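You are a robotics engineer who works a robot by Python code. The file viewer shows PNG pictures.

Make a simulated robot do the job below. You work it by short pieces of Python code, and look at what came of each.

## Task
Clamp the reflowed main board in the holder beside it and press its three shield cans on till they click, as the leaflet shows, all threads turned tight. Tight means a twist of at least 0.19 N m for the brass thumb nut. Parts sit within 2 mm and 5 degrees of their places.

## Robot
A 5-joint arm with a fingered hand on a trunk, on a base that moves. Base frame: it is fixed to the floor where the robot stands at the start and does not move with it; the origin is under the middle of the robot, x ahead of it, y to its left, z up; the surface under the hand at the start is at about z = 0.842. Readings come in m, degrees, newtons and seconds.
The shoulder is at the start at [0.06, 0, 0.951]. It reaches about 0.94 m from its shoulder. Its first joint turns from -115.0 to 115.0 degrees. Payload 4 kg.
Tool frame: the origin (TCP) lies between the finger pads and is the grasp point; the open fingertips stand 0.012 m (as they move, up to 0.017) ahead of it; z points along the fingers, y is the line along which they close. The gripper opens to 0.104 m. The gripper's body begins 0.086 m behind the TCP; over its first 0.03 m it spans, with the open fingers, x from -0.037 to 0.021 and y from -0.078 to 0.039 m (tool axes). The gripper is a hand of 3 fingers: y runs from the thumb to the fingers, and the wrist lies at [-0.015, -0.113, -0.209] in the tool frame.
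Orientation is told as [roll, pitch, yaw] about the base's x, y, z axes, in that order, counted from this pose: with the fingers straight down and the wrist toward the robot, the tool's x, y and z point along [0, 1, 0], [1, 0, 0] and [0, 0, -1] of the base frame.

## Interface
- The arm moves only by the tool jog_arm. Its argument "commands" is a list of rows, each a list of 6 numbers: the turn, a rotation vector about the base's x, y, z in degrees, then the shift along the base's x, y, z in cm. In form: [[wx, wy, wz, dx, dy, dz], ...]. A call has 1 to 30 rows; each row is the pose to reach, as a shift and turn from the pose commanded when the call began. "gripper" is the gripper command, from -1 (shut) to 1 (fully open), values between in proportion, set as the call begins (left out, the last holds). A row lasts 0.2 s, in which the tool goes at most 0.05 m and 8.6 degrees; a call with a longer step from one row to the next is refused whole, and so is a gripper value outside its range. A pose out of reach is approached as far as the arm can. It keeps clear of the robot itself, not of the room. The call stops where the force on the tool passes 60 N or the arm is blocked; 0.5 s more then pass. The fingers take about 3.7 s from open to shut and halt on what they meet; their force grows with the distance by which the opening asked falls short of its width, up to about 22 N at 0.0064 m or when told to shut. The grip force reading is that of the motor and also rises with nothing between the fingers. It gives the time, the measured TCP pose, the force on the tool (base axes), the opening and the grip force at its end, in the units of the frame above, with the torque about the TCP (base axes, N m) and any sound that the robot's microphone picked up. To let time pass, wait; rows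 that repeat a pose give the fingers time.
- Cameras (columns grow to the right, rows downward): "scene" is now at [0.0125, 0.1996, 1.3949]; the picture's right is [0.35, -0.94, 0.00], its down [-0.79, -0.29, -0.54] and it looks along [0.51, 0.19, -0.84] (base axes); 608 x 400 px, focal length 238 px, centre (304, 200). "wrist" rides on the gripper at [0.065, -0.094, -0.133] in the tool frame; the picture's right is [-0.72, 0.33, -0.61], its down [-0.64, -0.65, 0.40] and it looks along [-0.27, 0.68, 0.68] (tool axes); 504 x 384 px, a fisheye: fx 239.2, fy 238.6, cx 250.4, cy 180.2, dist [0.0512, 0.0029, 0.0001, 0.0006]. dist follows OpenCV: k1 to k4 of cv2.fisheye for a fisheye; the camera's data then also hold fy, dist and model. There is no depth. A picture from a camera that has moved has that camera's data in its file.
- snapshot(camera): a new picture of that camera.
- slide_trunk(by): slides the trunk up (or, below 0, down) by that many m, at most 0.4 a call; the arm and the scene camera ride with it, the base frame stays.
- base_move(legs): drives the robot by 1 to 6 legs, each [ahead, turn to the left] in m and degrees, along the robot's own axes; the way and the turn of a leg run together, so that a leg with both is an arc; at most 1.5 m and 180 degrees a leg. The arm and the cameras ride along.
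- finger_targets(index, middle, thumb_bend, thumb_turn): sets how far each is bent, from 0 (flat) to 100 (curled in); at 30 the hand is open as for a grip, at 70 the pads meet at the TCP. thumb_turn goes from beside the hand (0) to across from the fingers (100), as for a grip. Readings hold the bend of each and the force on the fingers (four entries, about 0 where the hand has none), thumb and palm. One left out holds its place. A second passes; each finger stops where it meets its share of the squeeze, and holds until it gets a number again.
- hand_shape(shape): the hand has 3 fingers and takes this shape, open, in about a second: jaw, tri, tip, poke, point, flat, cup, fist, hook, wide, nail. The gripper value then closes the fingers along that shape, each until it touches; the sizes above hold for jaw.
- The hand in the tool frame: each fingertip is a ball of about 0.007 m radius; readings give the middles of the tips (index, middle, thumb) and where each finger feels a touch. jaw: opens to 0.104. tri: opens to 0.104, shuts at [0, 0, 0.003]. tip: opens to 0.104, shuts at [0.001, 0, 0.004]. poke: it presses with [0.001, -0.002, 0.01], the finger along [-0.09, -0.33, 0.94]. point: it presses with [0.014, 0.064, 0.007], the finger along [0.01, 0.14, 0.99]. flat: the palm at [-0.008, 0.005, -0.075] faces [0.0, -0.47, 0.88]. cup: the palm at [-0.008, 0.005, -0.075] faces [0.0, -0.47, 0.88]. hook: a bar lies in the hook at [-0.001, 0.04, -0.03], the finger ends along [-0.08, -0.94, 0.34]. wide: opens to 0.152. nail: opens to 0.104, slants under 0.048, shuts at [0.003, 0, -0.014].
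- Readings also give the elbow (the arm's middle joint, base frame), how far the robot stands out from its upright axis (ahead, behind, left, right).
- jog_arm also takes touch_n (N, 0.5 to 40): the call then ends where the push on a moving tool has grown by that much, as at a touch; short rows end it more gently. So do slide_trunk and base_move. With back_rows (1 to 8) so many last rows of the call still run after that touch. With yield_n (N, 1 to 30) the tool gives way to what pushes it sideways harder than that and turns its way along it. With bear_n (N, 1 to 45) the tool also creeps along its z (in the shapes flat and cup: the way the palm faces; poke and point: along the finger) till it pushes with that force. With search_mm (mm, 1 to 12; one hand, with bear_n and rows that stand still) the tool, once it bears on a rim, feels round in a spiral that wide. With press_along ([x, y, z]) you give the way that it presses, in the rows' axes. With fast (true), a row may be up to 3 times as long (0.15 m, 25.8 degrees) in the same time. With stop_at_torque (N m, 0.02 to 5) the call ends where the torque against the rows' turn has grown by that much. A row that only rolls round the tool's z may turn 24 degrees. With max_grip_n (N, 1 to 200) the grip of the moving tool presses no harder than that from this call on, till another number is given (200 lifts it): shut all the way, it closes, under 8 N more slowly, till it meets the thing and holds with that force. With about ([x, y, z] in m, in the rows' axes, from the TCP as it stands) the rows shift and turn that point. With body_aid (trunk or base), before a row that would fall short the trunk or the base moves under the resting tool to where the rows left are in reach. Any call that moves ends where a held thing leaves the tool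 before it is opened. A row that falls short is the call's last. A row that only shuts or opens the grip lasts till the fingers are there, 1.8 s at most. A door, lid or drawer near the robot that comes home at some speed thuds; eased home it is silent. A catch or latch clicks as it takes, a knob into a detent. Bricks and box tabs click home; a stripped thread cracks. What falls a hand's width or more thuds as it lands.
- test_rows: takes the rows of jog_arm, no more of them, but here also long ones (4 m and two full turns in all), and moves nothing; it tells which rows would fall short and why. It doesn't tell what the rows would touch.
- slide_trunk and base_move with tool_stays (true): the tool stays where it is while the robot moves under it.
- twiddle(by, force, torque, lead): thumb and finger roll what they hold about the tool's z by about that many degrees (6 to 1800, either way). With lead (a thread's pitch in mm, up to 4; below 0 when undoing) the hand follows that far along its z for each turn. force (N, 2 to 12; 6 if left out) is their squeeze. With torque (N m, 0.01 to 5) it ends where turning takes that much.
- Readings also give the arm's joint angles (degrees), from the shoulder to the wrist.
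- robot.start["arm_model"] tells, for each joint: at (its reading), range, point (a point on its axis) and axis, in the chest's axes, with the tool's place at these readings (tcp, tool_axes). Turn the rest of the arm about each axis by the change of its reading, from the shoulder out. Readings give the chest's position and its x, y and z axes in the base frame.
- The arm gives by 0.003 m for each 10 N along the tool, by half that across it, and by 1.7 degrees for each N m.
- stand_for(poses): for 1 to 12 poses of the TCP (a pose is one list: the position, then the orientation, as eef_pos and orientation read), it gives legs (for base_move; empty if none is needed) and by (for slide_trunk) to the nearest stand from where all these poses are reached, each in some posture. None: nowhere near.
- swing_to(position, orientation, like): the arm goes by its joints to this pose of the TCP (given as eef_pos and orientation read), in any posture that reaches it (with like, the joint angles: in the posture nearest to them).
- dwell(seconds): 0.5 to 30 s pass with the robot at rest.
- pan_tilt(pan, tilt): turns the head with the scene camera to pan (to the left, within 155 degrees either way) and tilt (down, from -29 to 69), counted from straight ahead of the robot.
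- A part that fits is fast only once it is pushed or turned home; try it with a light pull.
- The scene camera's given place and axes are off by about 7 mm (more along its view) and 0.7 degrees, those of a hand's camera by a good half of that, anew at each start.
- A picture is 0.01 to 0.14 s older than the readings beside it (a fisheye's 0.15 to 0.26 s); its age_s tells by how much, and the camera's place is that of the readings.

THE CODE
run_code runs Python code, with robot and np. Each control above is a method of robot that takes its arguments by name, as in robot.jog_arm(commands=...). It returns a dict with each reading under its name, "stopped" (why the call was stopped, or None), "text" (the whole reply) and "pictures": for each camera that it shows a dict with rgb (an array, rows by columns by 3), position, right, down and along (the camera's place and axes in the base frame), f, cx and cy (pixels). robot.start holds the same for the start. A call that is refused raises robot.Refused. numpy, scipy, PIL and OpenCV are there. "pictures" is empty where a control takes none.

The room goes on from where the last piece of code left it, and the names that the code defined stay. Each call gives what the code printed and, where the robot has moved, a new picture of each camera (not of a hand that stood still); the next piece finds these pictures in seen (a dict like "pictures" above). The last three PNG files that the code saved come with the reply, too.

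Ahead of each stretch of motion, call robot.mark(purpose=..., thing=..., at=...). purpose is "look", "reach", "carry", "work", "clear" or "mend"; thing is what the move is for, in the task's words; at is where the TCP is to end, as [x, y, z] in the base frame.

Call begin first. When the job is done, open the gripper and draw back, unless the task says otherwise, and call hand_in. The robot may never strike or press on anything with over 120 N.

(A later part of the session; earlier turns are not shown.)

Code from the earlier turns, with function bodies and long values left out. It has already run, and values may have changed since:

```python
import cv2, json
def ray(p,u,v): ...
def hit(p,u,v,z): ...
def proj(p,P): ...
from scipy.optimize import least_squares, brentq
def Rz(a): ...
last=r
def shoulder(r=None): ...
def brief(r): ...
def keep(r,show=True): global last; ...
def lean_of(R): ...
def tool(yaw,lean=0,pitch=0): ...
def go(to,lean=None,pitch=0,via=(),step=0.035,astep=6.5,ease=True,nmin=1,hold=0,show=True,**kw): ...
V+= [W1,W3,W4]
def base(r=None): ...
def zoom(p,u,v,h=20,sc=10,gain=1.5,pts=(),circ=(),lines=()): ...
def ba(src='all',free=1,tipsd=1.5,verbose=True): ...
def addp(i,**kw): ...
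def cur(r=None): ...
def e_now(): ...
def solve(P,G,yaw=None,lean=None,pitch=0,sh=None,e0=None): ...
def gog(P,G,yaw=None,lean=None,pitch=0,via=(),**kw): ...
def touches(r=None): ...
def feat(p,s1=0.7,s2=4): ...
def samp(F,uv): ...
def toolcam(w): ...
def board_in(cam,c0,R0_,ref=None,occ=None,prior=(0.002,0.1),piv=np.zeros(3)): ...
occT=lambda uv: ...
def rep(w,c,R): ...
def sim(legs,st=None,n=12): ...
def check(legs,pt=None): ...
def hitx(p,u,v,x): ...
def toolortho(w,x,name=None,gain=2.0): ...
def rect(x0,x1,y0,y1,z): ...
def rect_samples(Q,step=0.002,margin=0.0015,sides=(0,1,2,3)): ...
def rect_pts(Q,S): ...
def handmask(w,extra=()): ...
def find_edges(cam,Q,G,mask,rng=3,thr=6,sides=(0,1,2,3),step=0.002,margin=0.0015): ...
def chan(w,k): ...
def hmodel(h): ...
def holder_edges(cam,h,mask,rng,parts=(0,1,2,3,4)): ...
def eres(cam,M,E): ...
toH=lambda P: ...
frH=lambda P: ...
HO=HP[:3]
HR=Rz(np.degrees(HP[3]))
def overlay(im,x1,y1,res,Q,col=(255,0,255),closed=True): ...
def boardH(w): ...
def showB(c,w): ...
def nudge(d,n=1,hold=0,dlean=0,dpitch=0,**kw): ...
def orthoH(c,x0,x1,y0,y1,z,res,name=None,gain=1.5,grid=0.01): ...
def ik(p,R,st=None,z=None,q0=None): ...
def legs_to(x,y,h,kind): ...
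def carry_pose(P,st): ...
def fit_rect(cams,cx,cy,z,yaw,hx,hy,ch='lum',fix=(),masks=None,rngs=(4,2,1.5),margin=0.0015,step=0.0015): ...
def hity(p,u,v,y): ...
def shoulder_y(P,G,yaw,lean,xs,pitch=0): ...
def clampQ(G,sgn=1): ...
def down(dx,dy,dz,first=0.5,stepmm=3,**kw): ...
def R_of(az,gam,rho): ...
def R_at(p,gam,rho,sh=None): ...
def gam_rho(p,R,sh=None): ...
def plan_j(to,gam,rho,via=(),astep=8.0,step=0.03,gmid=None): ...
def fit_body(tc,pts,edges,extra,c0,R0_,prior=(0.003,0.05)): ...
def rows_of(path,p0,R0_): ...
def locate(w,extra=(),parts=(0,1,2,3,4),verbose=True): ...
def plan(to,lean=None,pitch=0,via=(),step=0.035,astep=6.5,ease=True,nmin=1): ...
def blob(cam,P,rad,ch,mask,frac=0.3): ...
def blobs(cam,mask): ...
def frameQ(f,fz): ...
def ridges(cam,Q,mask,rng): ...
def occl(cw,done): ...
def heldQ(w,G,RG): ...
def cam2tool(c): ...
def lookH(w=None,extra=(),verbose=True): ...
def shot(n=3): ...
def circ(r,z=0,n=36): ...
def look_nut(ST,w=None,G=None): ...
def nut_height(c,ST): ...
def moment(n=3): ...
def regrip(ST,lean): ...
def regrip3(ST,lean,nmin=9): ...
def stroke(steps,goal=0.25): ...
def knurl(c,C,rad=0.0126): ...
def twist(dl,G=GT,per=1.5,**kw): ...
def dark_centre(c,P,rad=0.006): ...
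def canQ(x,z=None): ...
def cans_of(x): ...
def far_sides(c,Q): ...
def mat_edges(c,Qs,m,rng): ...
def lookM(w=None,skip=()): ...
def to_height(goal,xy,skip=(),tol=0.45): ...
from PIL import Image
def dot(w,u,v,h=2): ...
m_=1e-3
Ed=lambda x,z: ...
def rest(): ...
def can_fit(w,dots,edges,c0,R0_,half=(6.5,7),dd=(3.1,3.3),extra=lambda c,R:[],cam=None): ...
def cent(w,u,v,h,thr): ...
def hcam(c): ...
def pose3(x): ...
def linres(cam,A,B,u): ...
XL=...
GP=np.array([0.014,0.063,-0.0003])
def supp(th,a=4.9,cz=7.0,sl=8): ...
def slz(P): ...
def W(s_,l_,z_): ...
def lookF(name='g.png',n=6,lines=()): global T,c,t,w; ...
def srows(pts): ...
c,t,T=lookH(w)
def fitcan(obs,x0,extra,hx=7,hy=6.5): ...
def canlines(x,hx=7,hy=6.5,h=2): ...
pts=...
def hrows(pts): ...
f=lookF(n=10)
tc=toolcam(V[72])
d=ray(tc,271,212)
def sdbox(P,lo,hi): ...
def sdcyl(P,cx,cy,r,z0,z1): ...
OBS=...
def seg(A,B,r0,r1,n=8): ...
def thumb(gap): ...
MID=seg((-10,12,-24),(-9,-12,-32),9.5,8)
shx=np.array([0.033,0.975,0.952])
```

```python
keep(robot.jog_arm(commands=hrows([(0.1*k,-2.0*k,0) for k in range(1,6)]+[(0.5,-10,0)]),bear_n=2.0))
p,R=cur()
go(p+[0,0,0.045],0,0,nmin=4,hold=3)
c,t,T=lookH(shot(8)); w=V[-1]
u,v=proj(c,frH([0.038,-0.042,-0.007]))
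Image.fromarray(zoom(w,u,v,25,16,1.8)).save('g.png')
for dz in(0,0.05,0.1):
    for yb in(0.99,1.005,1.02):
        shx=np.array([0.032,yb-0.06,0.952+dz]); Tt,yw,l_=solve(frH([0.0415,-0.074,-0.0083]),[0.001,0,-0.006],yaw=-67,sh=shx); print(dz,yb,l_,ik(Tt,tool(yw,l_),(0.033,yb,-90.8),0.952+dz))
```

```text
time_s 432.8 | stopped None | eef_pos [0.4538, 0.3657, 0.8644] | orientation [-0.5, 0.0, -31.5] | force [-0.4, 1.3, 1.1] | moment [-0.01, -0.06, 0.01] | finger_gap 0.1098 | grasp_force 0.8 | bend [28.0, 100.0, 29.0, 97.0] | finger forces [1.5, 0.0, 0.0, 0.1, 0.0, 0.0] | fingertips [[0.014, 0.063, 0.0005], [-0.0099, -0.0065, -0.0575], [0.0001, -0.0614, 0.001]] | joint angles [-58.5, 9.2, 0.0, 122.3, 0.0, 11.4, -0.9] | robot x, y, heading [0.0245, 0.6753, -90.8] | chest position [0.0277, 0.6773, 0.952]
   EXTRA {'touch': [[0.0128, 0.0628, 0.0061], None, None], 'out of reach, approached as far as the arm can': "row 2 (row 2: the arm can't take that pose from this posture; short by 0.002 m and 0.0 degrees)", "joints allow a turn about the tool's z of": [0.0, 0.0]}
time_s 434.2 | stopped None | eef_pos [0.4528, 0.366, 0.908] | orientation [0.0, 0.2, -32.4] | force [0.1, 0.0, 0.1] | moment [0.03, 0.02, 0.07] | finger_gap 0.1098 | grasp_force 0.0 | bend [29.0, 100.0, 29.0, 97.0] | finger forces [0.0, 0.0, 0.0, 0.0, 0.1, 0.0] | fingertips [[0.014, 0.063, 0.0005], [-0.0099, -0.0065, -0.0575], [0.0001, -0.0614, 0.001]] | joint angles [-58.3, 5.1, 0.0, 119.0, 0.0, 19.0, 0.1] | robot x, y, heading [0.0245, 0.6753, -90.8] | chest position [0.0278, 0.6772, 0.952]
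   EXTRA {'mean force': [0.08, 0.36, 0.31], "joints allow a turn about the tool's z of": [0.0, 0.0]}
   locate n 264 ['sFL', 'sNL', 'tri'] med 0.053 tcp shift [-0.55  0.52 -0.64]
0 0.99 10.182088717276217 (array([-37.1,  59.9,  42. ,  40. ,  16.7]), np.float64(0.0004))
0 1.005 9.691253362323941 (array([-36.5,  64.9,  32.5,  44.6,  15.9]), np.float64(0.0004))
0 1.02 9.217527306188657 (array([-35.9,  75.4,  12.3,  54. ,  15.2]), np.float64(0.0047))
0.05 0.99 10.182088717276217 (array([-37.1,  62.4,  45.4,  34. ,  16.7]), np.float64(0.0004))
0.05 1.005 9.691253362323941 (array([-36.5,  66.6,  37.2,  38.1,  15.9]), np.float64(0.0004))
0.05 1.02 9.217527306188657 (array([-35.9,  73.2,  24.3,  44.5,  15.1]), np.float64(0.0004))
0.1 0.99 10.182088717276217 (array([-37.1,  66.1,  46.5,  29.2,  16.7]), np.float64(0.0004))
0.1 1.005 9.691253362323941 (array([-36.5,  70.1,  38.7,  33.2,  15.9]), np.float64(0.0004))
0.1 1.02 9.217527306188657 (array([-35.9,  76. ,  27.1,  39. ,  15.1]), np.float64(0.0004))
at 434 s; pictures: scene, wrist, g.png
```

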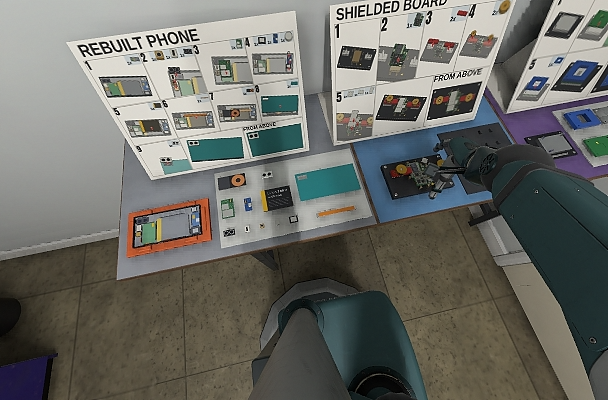

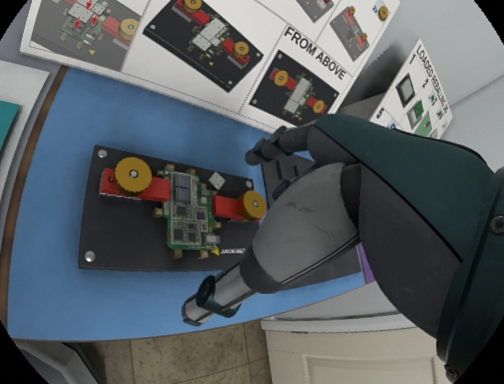

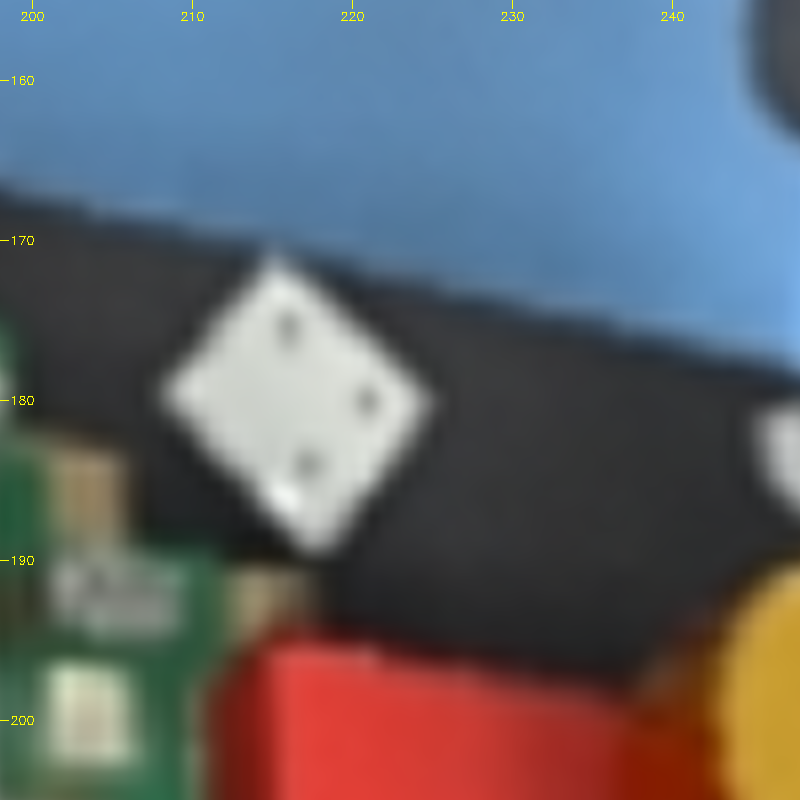

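```python
def fit_can(cams,x,y,yaw,ztop,hx,hy,h=1.5,rngs=(3,1.5,1.0),masks=None,thr=8,show=None):
    "flat can on a dark ground, holder frame in mm: far sides by the top edge, near sides by the rim"
    hs=[hcam(q) for q in cams]; masks=masks or [np.zeros((384,504),np.uint8)]*len(cams); X=np.array([x,y,yaw,0.])
    Qs=lambda X:[np.array([X[0],X[1],z])*m_+rect(-(hx+X[3])*m_,(hx+X[3])*m_,-(hy+X[3])*m_,(hy+X[3])*m_,0)@Rz(X[2]).T for z in(ztop,ztop-h)]
    for rng in rngs:
        Es=[]
        for q,mk in zip(hs,masks):
            A,B=Qs(X); fs=list(far_sides(q,A)); G=chan(q,'lum'); E=[]
            for j,(Q,sd) in enumerate(((A,fs),(B,[k for k in range(4) if k not in fs]))):
                e=find_edges(q,Q,G,mk,rng,thr=thr,sides=sd,step=0.0012) if sd else None
                if e: E.append((j,)+e)
            Es.append(E)
        so=least_squares(lambda X:np.r_[np.concatenate([eres(q,Qs(X),E) for q,E in zip(hs,Es) if E]),X[3]*2],X,loss='cauchy',f_scale=0.4); X=so.x
    print('can',X.round(2),'n',len(so.fun),'med',np.median(np.abs(so.fun)).round(2)); return X,[frH(Q) for Q in Qs(X)]
XS,Qs=fit_can([c],37,-35,-39,-7,7,6.5)
G58=np.array([0.0005,-0.039,0.004])
legs=[[float(base()[1]-0.997),0.0]]; st=sim(legs)[-1]; shx=shoulder()+np.r_[st[:2]-base(),0]
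Tt,yw,l_=solve(frH([XS[0]*m_,XS[1]*m_,0.035]),G58,yaw=-60,sh=shx); print(Tt,yw,l_)
Pc=carry_pose(Tt,st); print(Pc); check(legs,Pc)
p,R=cur(); rows=plan(Pc,l_,0,via=[(p+Pc)/2+[0,0,0.03]],step=0.04); print(len(rows),robot.test_rows(commands=[[float(x) for x in q] for q in rows])['text'][:300])
```

```text
can [ 37.31 -34.43 -37.79   0.09] n 47 med 0.11
[0.5326 0.3132 0.9035] -60 5.521208125435033
[ 0.5288 -0.0066  0.9035]
end [  0.0315   0.997  -90.6704] hand end [0.5326 0.3132 0.9035] hand x 0.529 0.533 y 0.02 0.313 chest clear 0.102 leg clear 0.075 wall 0.788
12 would fall short: row 12 (row 12: the arm is stretched; short by 0.004 m and 1.0 degrees; the last pose is in reach with the trunk moved by 0.05 m; with body_aid the robot looks for a place from which the rows are in reach)
fingertips at the last pose, as now bent (base frame): [[0.572, -0.054, 0.90
at 434 s; pictures: scene, wrist
```

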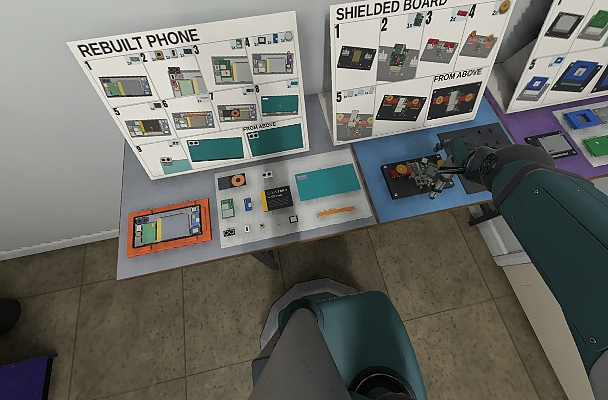

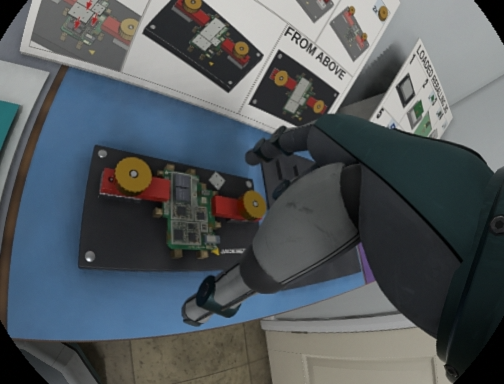

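```python
legs=[[float(base()[1]-0.985),0.0]]; st=sim(legs)[-1]; shx=shoulder()+np.r_[st[:2]-base(),0]
GP=np.array([0.008,0.062,0.002])
Tt,yw,l_=solve(frH([XS[0]*m_,XS[1]*m_,0.045]),GP,lean=-8,pitch=-9,sh=shx); print(Tt,yw,l_)
print(solve(frH([0.0425,-0.074,0]),GP,lean=9,pitch=-9,sh=shx))
Pc=carry_pose(Tt,st); print(Pc); check(legs,Pc)
robot.mark(purpose='mend',thing='small shield can',at=[float(x) for x in Tt-[0,0,0.046]])
keep(robot.hand_shape(shape='flat'))
keep(robot.finger_targets(index=28))
p,R=cur(); rows=plan(Pc,l_,-9,via=[(p+Pc)/2+[0,0,0.02]],step=0.04); print(len(rows),robot.test_rows(commands=[[float(x) for x in q] for q in rows])['text'][:400])
```

```text
[0.4637 0.3841 0.903 ] -43.250647569539275 -8
(array([0.4846, 0.3589, 0.8556]), -62.961729514999725, 9)
[0.4601 0.0764 0.903 ]
end [  0.0314   0.985  -90.6704] hand end [0.4637 0.3841 0.903 ] hand x 0.46 0.464 y 0.102 0.384 chest clear 0.102 leg clear 0.075 wall 0.787
time_s 435.1 | stopped None | eef_pos [0.4527, 0.3659, 0.9078] | orientation [0.0, 0.2, -32.4] | force [-0.2, 0.2, 0.6] | moment [-0.01, -0.02, 0.01] | finger_gap 0.0962 | grasp_force 0.1 | bend [3.0, 6.0, 32.0, 11.0] | finger forces [0.1, 0.0, 0.0, 0.1, 0.1, 0.0] | fingertips [[0.0115, 0.0939, -0.0209], [-0.0112, 0.0978, -0.0116], [0.0485, 0.0506, -0.0449]] | joint angles [-58.3, 5.1, 0.0, 119.0, 0.0, 19.0, 0.1] | robot x, y, heading [0.0245, 0.6753, -90.8] | chest position [0.0278, 0.6772, 0.952]
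time_s 436.4 | stopped None | eef_pos [0.4527, 0.366, 0.9078] | orientation [0.0, 0.2, -32.4] | force [0.5, -0.3, 0.0] | moment [-0.01, -0.01, 0.0] | finger_gap 0.0393 | grasp_force 0.0 | bend [4.0, 0.0, 32.0, 1.0] | finger forces [0.0, 0.0, 0.1, 0.0, 0.0, 0.0] | fingertips [[0.0094, 0.0925, -0.0189], [-0.0106, 0.1058, -0.0191], [0.0396, 0.057, -0.0464]] | joint angles [-58.3, 5.1, 0.0, 119.0, 0.0, 19.0, 0.1] | robot x, y, heading [0.0245, 0.6753, -90.8] | chest position [0.0278, 0.6772, 0.952]
   EXTRA {'mean force': [-0.04, 0.08, -0.08]}
10 every row is in reach
fingertips at the last pose, as now bent (base frame): [[0.532, 0.025, 0.934], [0.528, 0.001, 0.939], [0.527, 0.077, 0.951]]
at 436 s; pictures: scene, wrist
```

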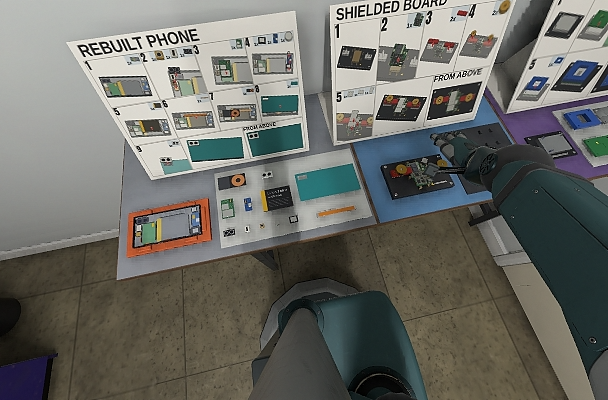

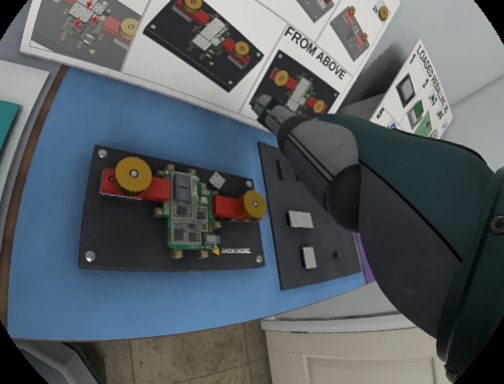

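```python
keep(robot.jog_arm(commands=[[float(x) for x in q] for q in rows]))
keep(robot.base_move(legs=legs)); rest(); brief(last)
c,t,T=lookH(shot(8)); w=V[-1]; print(toH(t+T@np.array(last['fingertips'][0]))*1e3,np.round(lean_of(T),2))
XS,Qs=fit_can([c],*XS[:3],-7,7,6.5)
tc=toolcam(w); uu=proj(tc,np.array(last['fingertips'][0]))
Image.fromarray(zoom(w,238,168,40,11,1.8,lines=[proj(c,Q) for Q in Qs],pts=[uu],circ=[(uu,7.3)])).save('g.png')
```

```text
time_s 438.9 | stopped None | eef_pos [0.4606, 0.0771, 0.9022] | orientation [-8.1, -8.8, -43.0] | force [-0.4, -0.5, -0.3] | moment [-0.01, -0.01, 0.02] | finger_gap 0.0393 | grasp_force 0.1 | bend [10.0, 0.0, 32.0, 1.0] | finger forces [0.1, 0.0, 0.0, 0.0, 0.0, 0.0] | fingertips [[0.0078, 0.0847, -0.0119], [-0.0106, 0.1058, -0.0191], [0.0396, 0.057, -0.0464]] | joint angles [-38.7, 32.6, 0.0, 84.0, 0.0, 16.9, -11.0] | robot x, y, heading [0.0245, 0.6753, -90.8] | chest position [0.0278, 0.6773, 0.952]
   EXTRA {"joints allow a turn about the tool's z of": [0.0, 0.0]}
time_s 441.2 | stopped None | eef_pos [0.4608, 0.3825, 0.9025] | orientation [-8.1, -8.8, -43.3] | force [-0.5, -0.3, 0.0] | moment [0.0, 0.05, -0.04] | finger_gap 0.0422 | grasp_force 0.0 | bend [25.0, 0.0, 33.0, 6.0] | finger forces [0.0, 0.0, 0.0, 0.1, 0.0, 0.1] | fingertips [[0.0069, 0.0663, -0.0002], [-0.0106, 0.1058, -0.0191], [0.0396, 0.057, -0.0464]] | joint angles [-38.7, 32.6, 0.0, 84.1, 0.0, 16.8, -11.1] | robot x, y, heading [0.0371, 0.9873, -90.6] | chest position [0.0322, 0.9858, 0.9502]
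time_s 441.8 | stopped None | eef_pos [0.4609, 0.3822, 0.9024] | orientation [-8.1, -8.8, -43.3] | force [0.0, 0.6, 0.3] | moment [0.0, -0.01, 0.01] | finger_gap 0.0429 | grasp_force 0.0 | bend [29.0, 0.0, 33.0, 6.0] | finger forces [0.0, 0.0, 0.0, 0.1, 0.0, 0.1] | fingertips [[0.0065, 0.0615, 0.001], [-0.0106, 0.1058, -0.0191], [0.0396, 0.057, -0.0464]] | joint angles [-38.7, 32.6, 0.0, 84.1, 0.0, 16.8, -11.1] | robot x, y, heading [0.0371, 0.9871, -90.6] | chest position [0.0322, 0.9855, 0.9502]
   EXTRA {'mean force': [0.31, -0.12, 0.05]}
   locate n 210 ['sFL', 'sNL'] med 0.092 tcp shift [-0.05 -0.6  -0.03]
[ 33.6858 -36.9132  44.599 ] [-43.32  -8.93  -8.07]
can [ 37.02 -34.67 -38.29  -0.19] n 45 med 0.1
at 442 s; pictures: scene, wrist, g.png
```

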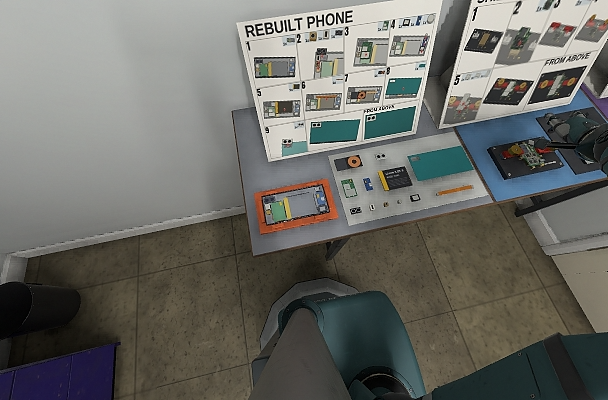

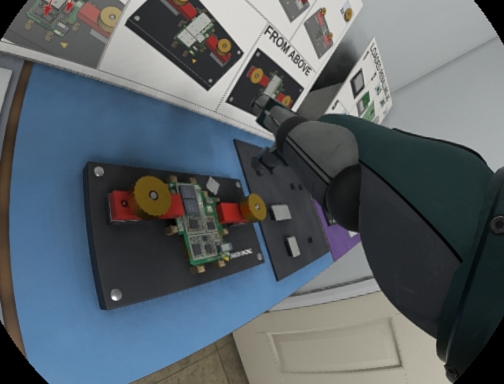

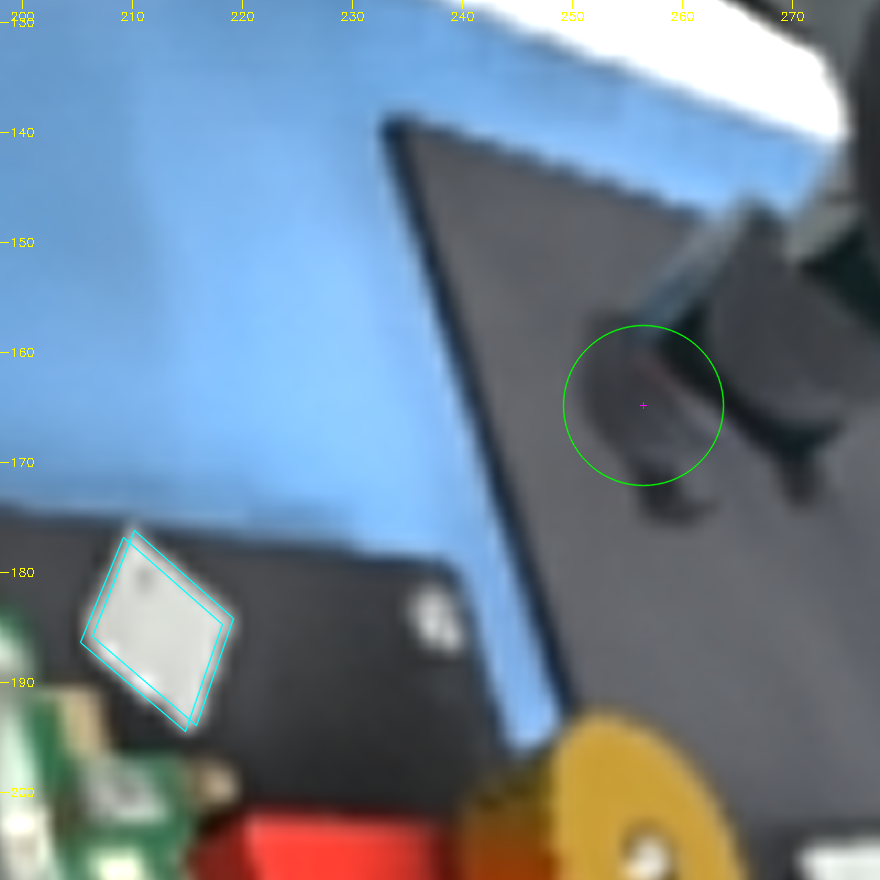

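```python
GP=np.array([0.0065,0.0615,0.001])
err=(t+T@GP)-(cur()[0]+cur()[1]@GP); print(err)
P0=frH(np.array([37.2+0.6,-34.5+0.6,2.5])*m_)
gog(P0-err*[1,1,0],GP,lean=-8,pitch=-9,nmin=5,hold=3)
c,t,T=lookH(shot(6)); w=V[-1]; e=(P0-(t+T@GP))*1e3; print(e,last['fingertips'][0])
tc=toolcam(w); uu=proj(tc,GP)
Image.fromarray(zoom(w,250,166,25,16,1.8,lines=[proj(c,Q) for Q in Qs],pts=[uu],circ=[(uu,7.3)])).save('g.png')
```

```text
[-0.0001 -0.0007  0.    ]
time_s 443.6 | stopped None | eef_pos [0.4668, 0.384, 0.8586] | orientation [-8.0, -9.0, -43.2] | force [-1.1, 0.4, 0.3] | moment [0.02, 0.01, -0.01] | finger_gap 0.0433 | grasp_force 0.0 | bend [29.0, 0.0, 33.0, 6.0] | finger forces [0.1, 0.1, 0.0, 0.0, 0.0, 0.1] | fingertips [[0.0065, 0.0609, 0.0018], [-0.0106, 0.1058, -0.0191], [0.0396, 0.057, -0.0464]] | joint angles [-39.1, 35.6, 0.0, 86.5, 0.0, 11.4, -10.8] | robot x, y, heading [0.0371, 0.9872, -90.6] | chest position [0.0322, 0.9855, 0.9502]
   EXTRA {'mean force': [-0.38, -0.18, -0.26], "joints allow a turn about the tool's z of": [0.0, 0.0]}
   G at [0.5154 0.3484 0.8662] yaw,pitch,lean [-43.13  -8.97  -7.91]
   locate n 75 ['sFL', 'sNL'] med 0.092 tcp shift [-0.9  -0.64  0.33]
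[-0.1319  0.258   0.4422] [0.0065, 0.0609, 0.0018]
at 444 s; pictures: scene, wrist, g.png
```

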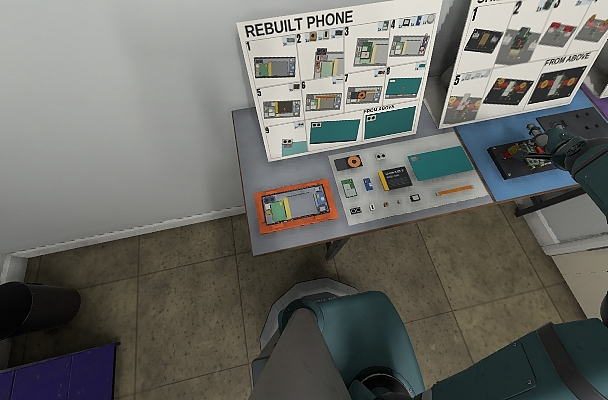

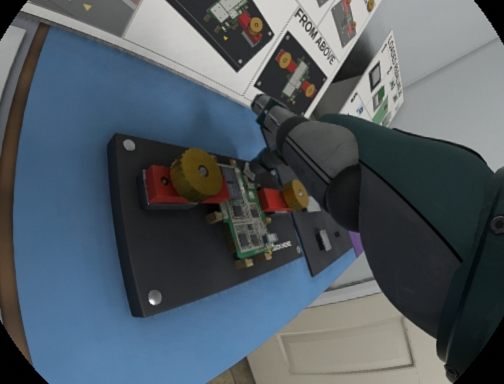

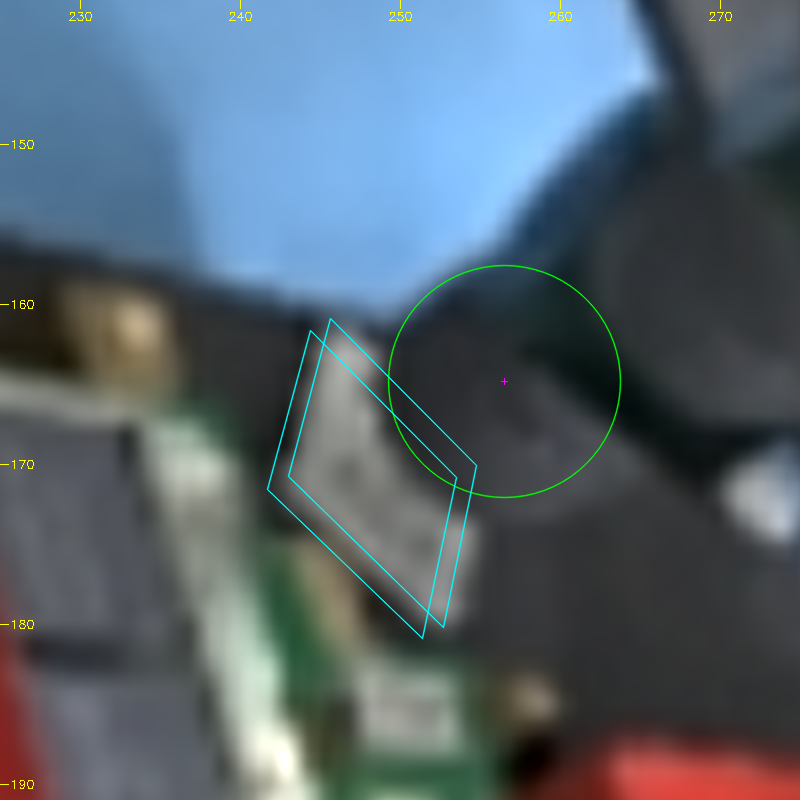

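```python
keep(robot.jog_arm(commands=[[0,0,0,0,0,-0.15]]*4,bear_n=2.0,press_along=[0,0,-1])); touches()
if last['finger forces'][0]>0.6:
    p,R=cur(); g0=p+R@GP
    gog(g0+HR@np.array([1.8,-24,0])*m_,GP,lean=7,pitch=-9,nmin=12,hold=3,ease=False,bear_n=2.0,press_along=[0,0,-1]); touches()
c,t,T=lookH(shot(8)); w=V[-1]; print(toH(t+T@GP)*1e3)
Image.fromarray(zoom(w,250,166,25,16,1.8,pts=[uu],circ=[(uu,7.3)])).save('g.png')
```

```text
time_s 444.9 | stopped None | eef_pos [0.465, 0.3853, 0.8571] | orientation [-8.0, -9.1, -43.2] | force [0.5, 0.8, 1.1] | moment [-0.08, -0.06, -0.01] | finger_gap 0.0434 | grasp_force 0.8 | bend [30.0, 0.0, 33.0, 6.0] | finger forces [1.3, 0.0, 0.0, 0.1, 0.1, 0.0] | fingertips [[0.007, 0.0602, 0.0019], [-0.0106, 0.1058, -0.0191], [0.0396, 0.057, -0.0464]] | joint angles [-39.1, 35.6, 0.0, 86.8, 0.0, 10.8, -10.7] | robot x, y, heading [0.0371, 0.9871, -90.6] | chest position [0.0321, 0.9856, 0.9502]
   EXTRA {'mean force': [0.21, -0.11, 1.55], 'touch': [[0.0078, 0.0591, 0.0078], None, None], "joints allow a turn about the tool's z of": [0.0, 0.0]}
   touch world [0.5137 0.3498 0.8581] rel. to tip (world axes, mm) [-0.1171  0.0808 -6.0531]
time_s 448.4 | stopped None | eef_pos [0.4807, 0.3745, 0.8555] | orientation [6.6, -9.2, -59.8] | force [-0.3, 0.0, 2.4] | moment [-0.11, -0.05, 0.0] | finger_gap 0.044 | grasp_force 0.6 | bend [28.0, 0.0, 33.0, 6.0] | finger forces [2.0, 0.0, 0.0, 0.0, 0.1, 0.1] | fingertips [[0.0061, 0.0592, 0.002], [-0.0106, 0.1058, -0.0191], [0.0396, 0.057, -0.0464]] | joint angles [-38.5, 38.6, 0.0, 82.7, 0.0, 12.2, 9.2] | robot x, y, heading [0.0371, 0.9871, -90.6] | chest position [0.0321, 0.9856, 0.9502]
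   EXTRA {'mean force': [-0.04, 0.15, 1.7], 'touch': [[0.0051, 0.0597, 0.0079], None, None], "joints allow a turn about the tool's z of": [0.0, 0.0]}
   G at [0.5176 0.325  0.8642] yaw,pitch,lean [-59.79  -9.1    6.7 ]
   touch world [0.5167 0.3252 0.857 ] rel. to tip (world axes, mm) [ 0.4608 -1.3969 -5.8221]
   locate n 107 ['sFL', 'sNL'] med 0.057 tcp shift [ 0.3  -0.5  -0.28]
[ 40.8997 -57.4471  -0.6521]
at 448 s; pictures: scene, wrist, g.png
```

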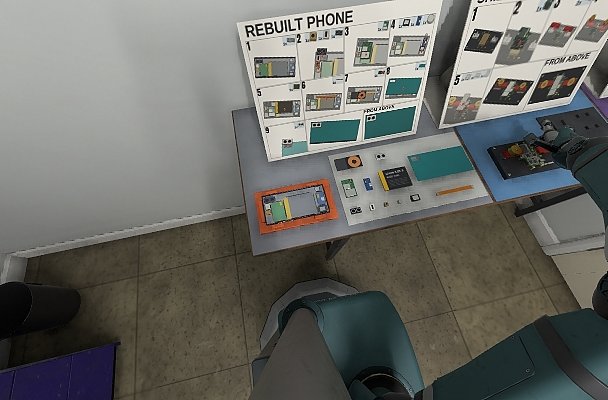

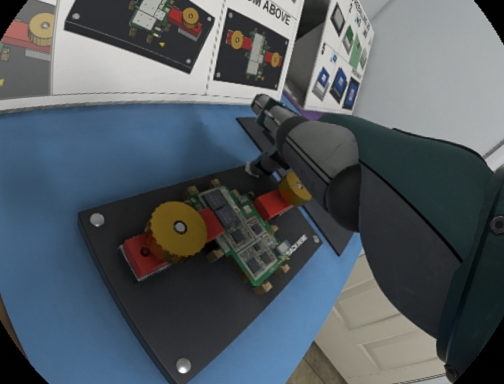

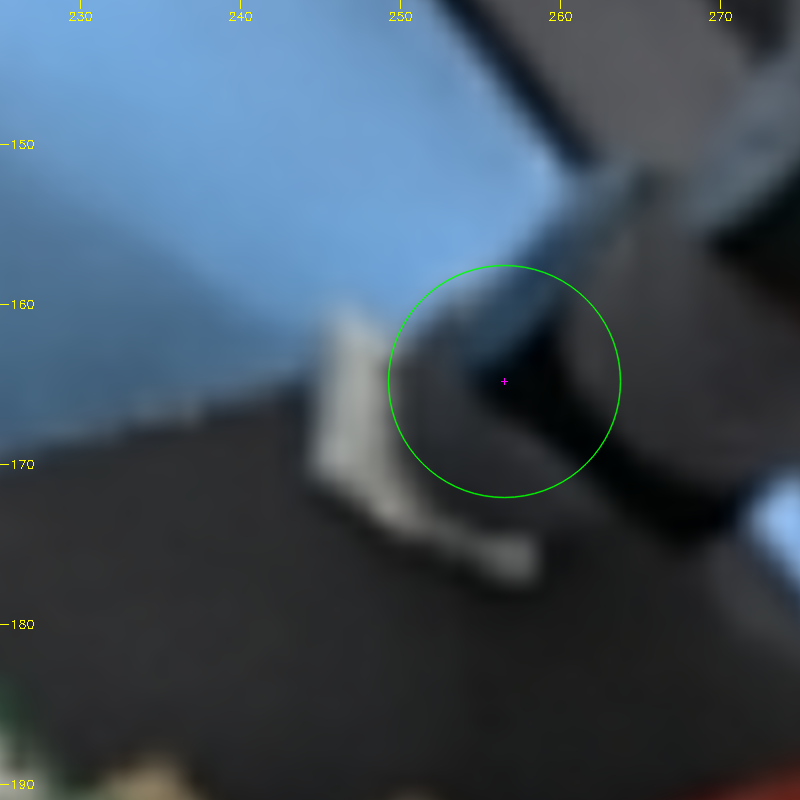

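```python
def corners(qs,z=-0.0082):
    A,B,C_=[toH(hit(c,*q,HO[2]+z))*1e3 for q in qs]; print(A.round(1),B.round(1),C_.round(1),'centre',((A+C_)/2).round(1),'len',np.linalg.norm(A-B).round(1),np.linalg.norm(C_-B).round(1),'yaw',np.degrees(np.arctan2(*(A-B)[1::-1])).round(1),(np.degrees(np.arctan2(*(C_-B)[1::-1]))+90).round(1))
corners(((245.7,159.8),(244.2,170.8),(258.7,177.8)))
mk=np.zeros((384,504),np.uint8); cv2.circle(mk,(257,165),9,1,-1); cv2.circle(mk,(266,160),12,1,-1)
XS,Qs=fit_can([c],42,-57,-55,-7,7,6.5,masks=[mk])
```

```text
[ 52.  -59.8  -8.2] [ 42.2 -48.5  -8.2] [ 31.9 -59.6  -8.2] centre [ 42.  -59.7  -8.2] len 14.9 15.1 yaw -48.9 -43.0
can [ 41.94 -59.27 -50.75   0.17] n 27 med 0.19
at 448 s; pictures: none, as the robot has not moved
```

```python
p,R=cur(); g0=p+R@GP
gog(g0+HR@np.array([-1.8,-14.2,0])*m_,GP,lean=21,pitch=-12,nmin=10,hold=3,ease=False,bear_n=2.0,press_along=[0,0,-1]); touches()
c,t,T=lookH(shot(8)); w=V[-1]; print(toH(t+T@GP)*1e3)
Image.fromarray(zoom(w,250,166,25,16,1.8,pts=[uu],circ=[(uu,7.3)])).save('g.png')
```

```text
time_s 451.1 | stopped None | eef_pos [0.4936, 0.3651, 0.853] | orientation [20.9, -12.0, -73.7] | force [-0.7, 1.0, 1.2] | moment [-0.11, -0.02, 0.05] | finger_gap 0.0447 | grasp_force 0.8 | bend [32.0, 0.0, 33.0, 6.0] | finger forces [1.6, 0.0, 0.0, 0.1, 0.0, 0.1] | fingertips [[0.0065, 0.0561, 0.004], [-0.0106, 0.1058, -0.0191], [0.0396, 0.057, -0.0464]] | joint angles [-38.2, 38.9, 0.0, 86.7, 0.0, 1.6, 26.0] | robot x, y, heading [0.0371, 0.9871, -90.6] | chest position [0.0321, 0.9857, 0.9502]
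   EXTRA {'mean force': [-0.2, 1.1, 1.66], 'touch': [[0.004, 0.0557, 0.009], None, None], "joints allow a turn about the tool's z of": [0.0, 0.0]}
   G at [0.5166 0.3107 0.867 ] yaw,pitch,lean [-73.67 -12.03  20.93]
   touch world [0.516  0.3146 0.8576] rel. to tip (world axes, mm) [-0.3109 -0.8916 -5.5243]
   locate n 91 ['sFL'] med 0.062 tcp shift [-0.45 -0.58 -0.24]
[ 38.8325 -71.8092   2.151 ]
at 451 s; pictures: scene, wrist, g.png
```

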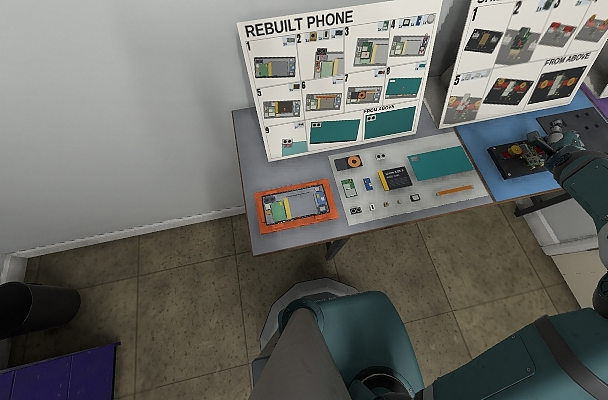

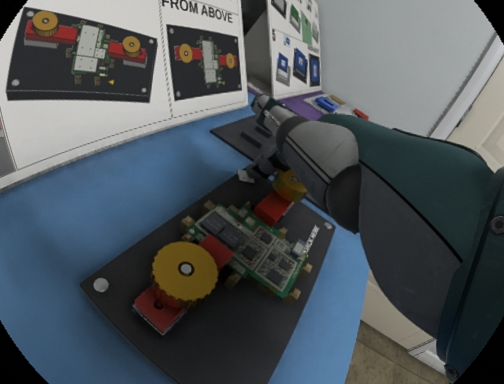

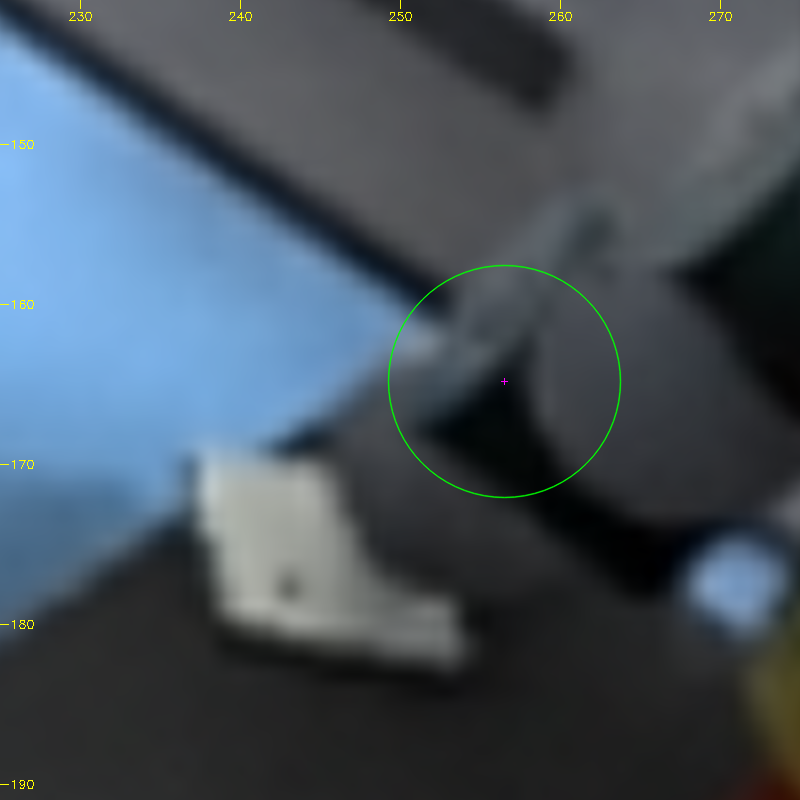

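```python
corners(((236.8,168.8),(238.6,180.8),(254,183)))
mk=np.zeros((384,504),np.uint8); cv2.circle(mk,(254,170),9,1,-1); cv2.circle(mk,(266,160),12,1,-1)
XS,Qs=fit_can([c],42,-63,-60,-7,7,6.5,masks=[mk])
Image.fromarray(zoom(w,247,173,18,22,1.8,lines=[proj(c,Q) for Q in Qs]+[proj(c,frH(np.array([[40.2+4*np.cos(a),-74.3+4*np.sin(a),-7.5] for a in np.linspace(0,6.28,20)])*m_))])).save('g.png')
shx=shoulder()
def clear(xy_,ps_,gap=15,pitch=0,sh=None,Gx=0.001):
    Tt,yw,l_=solve(frH(np.r_[xy_,-8.3]*m_),[Gx,0,-0.006],yaw=ps_,pitch=pitch,sh=sh); R_=tool(yw,l_,pitch); o={}
    for nm,S in(('th',thumb(gap)),('mid',MID)):
        Pw=toH(Tt+S[:,:3]*m_@R_.T)*1e3; dd={k:float((g(Pw)-S[:,3]).min().round(1)) for k,g in OBS.items()}; o[nm]={k:v for k,v in dd.items() if v<4}
    print(xy_,ps_,'pitch',pitch,'lean %.1f'%l_,o)
for xy_ in((42,-63),(44,-63),(44,-57)):
    for ps_ in(-60,-70,-80,-86,-92): clear(xy_,ps_)
```

```text
[ 50.9 -64.8  -8.2] [ 41.  -52.7  -8.2] [ 31.1 -62.7  -8.2] centre [ 41.  -63.8  -8.2] len 15.6 14.0 yaw -50.6 -44.5
can [ 41.23 -63.86 -48.95  -0.16] n 28 med 0.1
(42, -63) -60 pitch 0 lean 5.5 {'th': {'post': -5.4, 'clamp': 0.7}, 'mid': {'nut': 1.0}}
(42, -63) -70 pitch 0 lean 13.2 {'th': {'post': -2.5, 'board': 2.6}, 'mid': {'nut': -1.4}}
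(42, -63) -80 pitch 0 lean 22.1 {'th': {'post': 1.2, 'board': 1.9}, 'mid': {'clamp': 1.2, 'nut': -3.8}}
(42, -63) -86 pitch 0 lean 28.5 {'th': {'post': 2.6, 'board': 2.3}, 'mid': {'clamp': -0.4, 'block': 1.5, 'nut': -5.0}}
(42, -63) -92 pitch 0 lean 36.5 {'th': {'post': 3.2, 'board': 2.1}, 'mid': {'clamp': -1.5, 'block': -1.2, 'nut': -5.0}}
(44, -63) -60 pitch 0 lean 5.6 {'th': {'post': -4.1, 'clamp': 2.6}, 'mid': {'nut': 2.9}}
(44, -63) -70 pitch 0 lean 13.3 {'th': {'post': -0.7, 'board': 2.9}, 'mid': {'nut': 0.5}}
(44, -63) -80 pitch 0 lean 22.2 {'th': {'post': 3.0, 'board': 2.8}, 'mid': {'clamp': 3.1, 'nut': -1.8}}
(44, -63) -86 pitch 0 lean 28.7 {'th': {'board': 3.5}, 'mid': {'clamp': 1.5, 'block': 3.3, 'nut': -3.0}}
(44, -63) -92 pitch 0 lean 36.6 {'th': {'board': 3.3}, 'mid': {'clamp': 0.4, 'block': 0.7, 'nut': -3.4}}
(44, -57) -60 pitch 0 lean 5.8 {'th': {'post': -4.4, 'clamp': 2.6, 'board': -0.7}, 'mid': {'nut': 2.0}}
(44, -57) -70 pitch 0 lean 13.5 {'th': {'post': -0.7, 'board': -2.1}, 'mid': {'nut': 0.0}}
(44, -57) -80 pitch 0 lean 22.5 {'th': {'post': 3.2, 'board': -1.0}, 'mid': {'clamp': 3.0, 'nut': -1.6}}
(44, -57) -86 pitch 0 lean 29.0 {'th': {'board': 0.5}, 'mid': {'clamp': 1.4, 'block': 3.2, 'nut': -2.5}}
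(44, -57) -92 pitch 0 lean 37.0 {'th': {'board': 0.1}, 'mid': {'clamp': 0.3, 'block': 0.6, 'nut': -2.3}}
at 451 s; pictures: g.png
```

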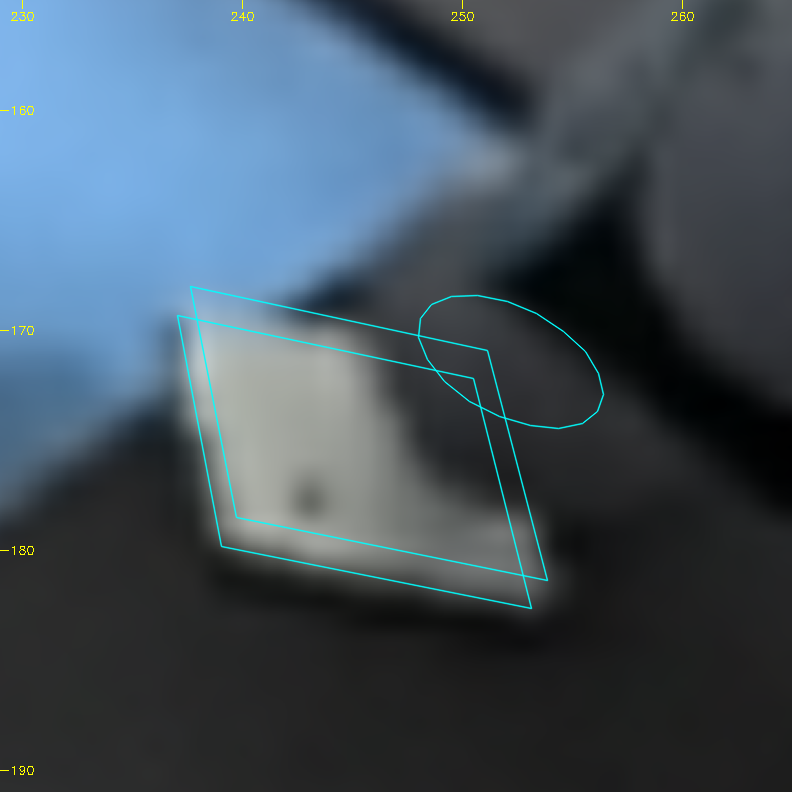

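```python
MID=np.vstack([seg((-10,26,-30),(-10,1.5,-32),9,8),seg((-10,1.5,-32),(-9,-3.5,-47),8,6.5)])
def thumb(gap): 
    y=-(gap/2+8); return np.vstack([seg((2,y,-14.5),(2,y-22,-21.5),7,9.5),seg((2,y-22,-21.5),(4,-42,-52),9.5,12)])
OBS.update({'clampL':lambda P:sdbox(P,(4.2,20,0.8),(20.7,71,8.7)),'blockL':lambda P:sdbox(P,(3,40.2,-9),(21.4,72.4,0.7)),'nutL':lambda P:sdcyl(P,12.2,52.1,13,8.7,22.5)})
for xy_ in((41,-59),(43,-59),(44.5,-59),(44.5,-55)):
    for ps_ in(-70,-76,-82): clear(xy_,ps_)
for xy_ in((41,59),(43,60),(44,63)):
    for ps_ in(-48,-54,-60): clear(xy_,ps_)
```

```text
(41, -59) -70 pitch 0 lean 13.3 {'th': {'post': -2.8, 'clamp': 3.2, 'board': 0.1}, 'mid': {'nut': 2.0}}
(41, -59) -76 pitch 0 lean 18.4 {'th': {'post': -1.1, 'board': -0.8}, 'mid': {'clamp': 3.3, 'nut': -1.7}}
(41, -59) -82 pitch 0 lean 24.2 {'th': {'post': 0.8, 'board': -1.0}, 'mid': {'clamp': 0.2, 'nut': -6.1}}
(43, -59) -70 pitch 0 lean 13.4 {'th': {'post': -1.3, 'board': 0.1}, 'mid': {'nut': 3.7}}
(43, -59) -76 pitch 0 lean 18.5 {'th': {'post': 0.7, 'board': -0.2}, 'mid': {'nut': -0.1}}
(43, -59) -82 pitch 0 lean 24.4 {'th': {'post': 2.7, 'board': 0.0}, 'mid': {'clamp': 2.1, 'nut': -4.5}}
(44.5, -59) -70 pitch 0 lean 13.5 {'th': {'post': -0.0, 'board': 0.4}, 'mid': {}}
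(44.5, -59) -76 pitch 0 lean 18.6 {'th': {'post': 2.0, 'board': 0.4}, 'mid': {'nut': 1.1}}
(44.5, -59) -82 pitch 0 lean 24.5 {'th': {'board': 1.0}, 'mid': {'clamp': 3.5, 'nut': -3.3}}
(44.5, -55) -70 pitch 0 lean 13.6 {'th': {'post': 0.3, 'board': -2.0}, 'mid': {'nut': 3.4}}
(44.5, -55) -76 pitch 0 lean 18.8 {'th': {'post': 2.5, 'board': -1.5}, 'mid': {'nut': -0.3}}
(44.5, -55) -82 pitch 0 lean 24.6 {'th': {'board': -0.4}, 'mid': {'clamp': 3.4, 'nut': -4.6}}
(41, 59) -48 pitch 0 lean 1.2 {'th': {'clampL': 0.6, 'blockL': -0.6}, 'mid': {'nutL': -0.3}}
(41, 59) -54 pitch 0 lean 5.5 {'th': {'clampL': 2.1, 'blockL': 0.8}, 'mid': {'nutL': -3.1}}
(41, 59) -60 pitch 0 lean 10.0 {'th': {'clampL': 3.5, 'blockL': 2.3}, 'mid': {'clampL': 2.1, 'nutL': -5.9}}
(43, 60) -48 pitch 0 lean 1.3 {'th': {'clampL': 2.5, 'blockL': 1.3}, 'mid': {'nutL': 1.6}}
(43, 60) -54 pitch 0 lean 5.6 {'th': {'blockL': 3.0}, 'mid': {'nutL': -1.1}}
(43, 60) -60 pitch 0 lean 10.1 {'th': {}, 'mid': {'clampL': 3.6, 'nutL': -4.0}}
(44, 63) -48 pitch 0 lean 1.5 {'th': {}, 'mid': {'nutL': 2.8}}
(44, 63) -54 pitch 0 lean 5.8 {'th': {}, 'mid': {'nutL': 0.1}}
(44, 63) -60 pitch 0 lean 10.3 {'th': {}, 'mid': {'nutL': -2.7}}
at 451 s; pictures: none, as the robot has not moved
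```

```python
p,R=cur(); g0=p+R@GP
gog(g0+HR@np.array([1.9,12.5,-2.0])*m_,GP,lean=20,pitch=-11,nmin=8,hold=3,ease=False,bear_n=2.0,press_along=[0,0,-1]); touches()
c,t,T=lookH(shot(8)); w=V[-1]; print(toH(t+T@GP)*1e3)
uu=proj(toolcam(w),np.array(last['fingertips'][0]))
mk=np.zeros((384,504),np.uint8); cv2.circle(mk,(int(uu[0]),int(uu[1])),9,1,-1); cv2.circle(mk,(266,160),12,1,-1)
XS,Qs=fit_can([c],44,-56,-50,-7,7,6.5,masks=[mk])
Image.fromarray(zoom(w,250,168,20,20,1.8,lines=[proj(c,Q) for Q in Qs])).save('g.png')
```

```text
time_s 453.6 | stopped None | eef_pos [0.4933, 0.377, 0.8534] | orientation [20.3, -11.2, -72.8] | force [0.3, -1.0, 1.4] | moment [-0.09, -0.05, 0.01] | finger_gap 0.0442 | grasp_force 0.1 | bend [30.0, 0.0, 33.0, 6.0] | finger forces [1.8, 0.0, 0.0, 0.1, 0.0, 0.0] | fingertips [[0.0073, 0.0579, 0.003], [-0.0106, 0.1058, -0.0191], [0.0396, 0.057, -0.0464]] | joint angles [-38.7, 37.8, 0.0, 88.2, 0.0, 2.1, 25.7] | robot x, y, heading [0.0371, 0.9872, -90.6] | chest position [0.0321, 0.9856, 0.9502]
   EXTRA {'mean force': [0.13, -0.79, 2.57], 'touch': [[0.0047, 0.0572, 0.0084], None, None], "joints allow a turn about the tool's z of": [0.0, 0.0]}
   G at [0.517  0.322  0.8655] yaw,pitch,lean [-72.84 -11.22  20.35]
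   touch world [0.517  0.3249 0.8573] rel. to tip (world axes, mm) [-0.3952 -0.6186 -5.9893]
   locate n 86 ['sFL'] med 0.051 tcp shift [ 0.03 -0.19 -0.67]
[ 39.9748 -60.0908   0.2683]
can [ 42.25 -55.47 -48.47  -0.25] n 25 med 0.13
at 454 s; pictures: scene, wrist, g.png
```

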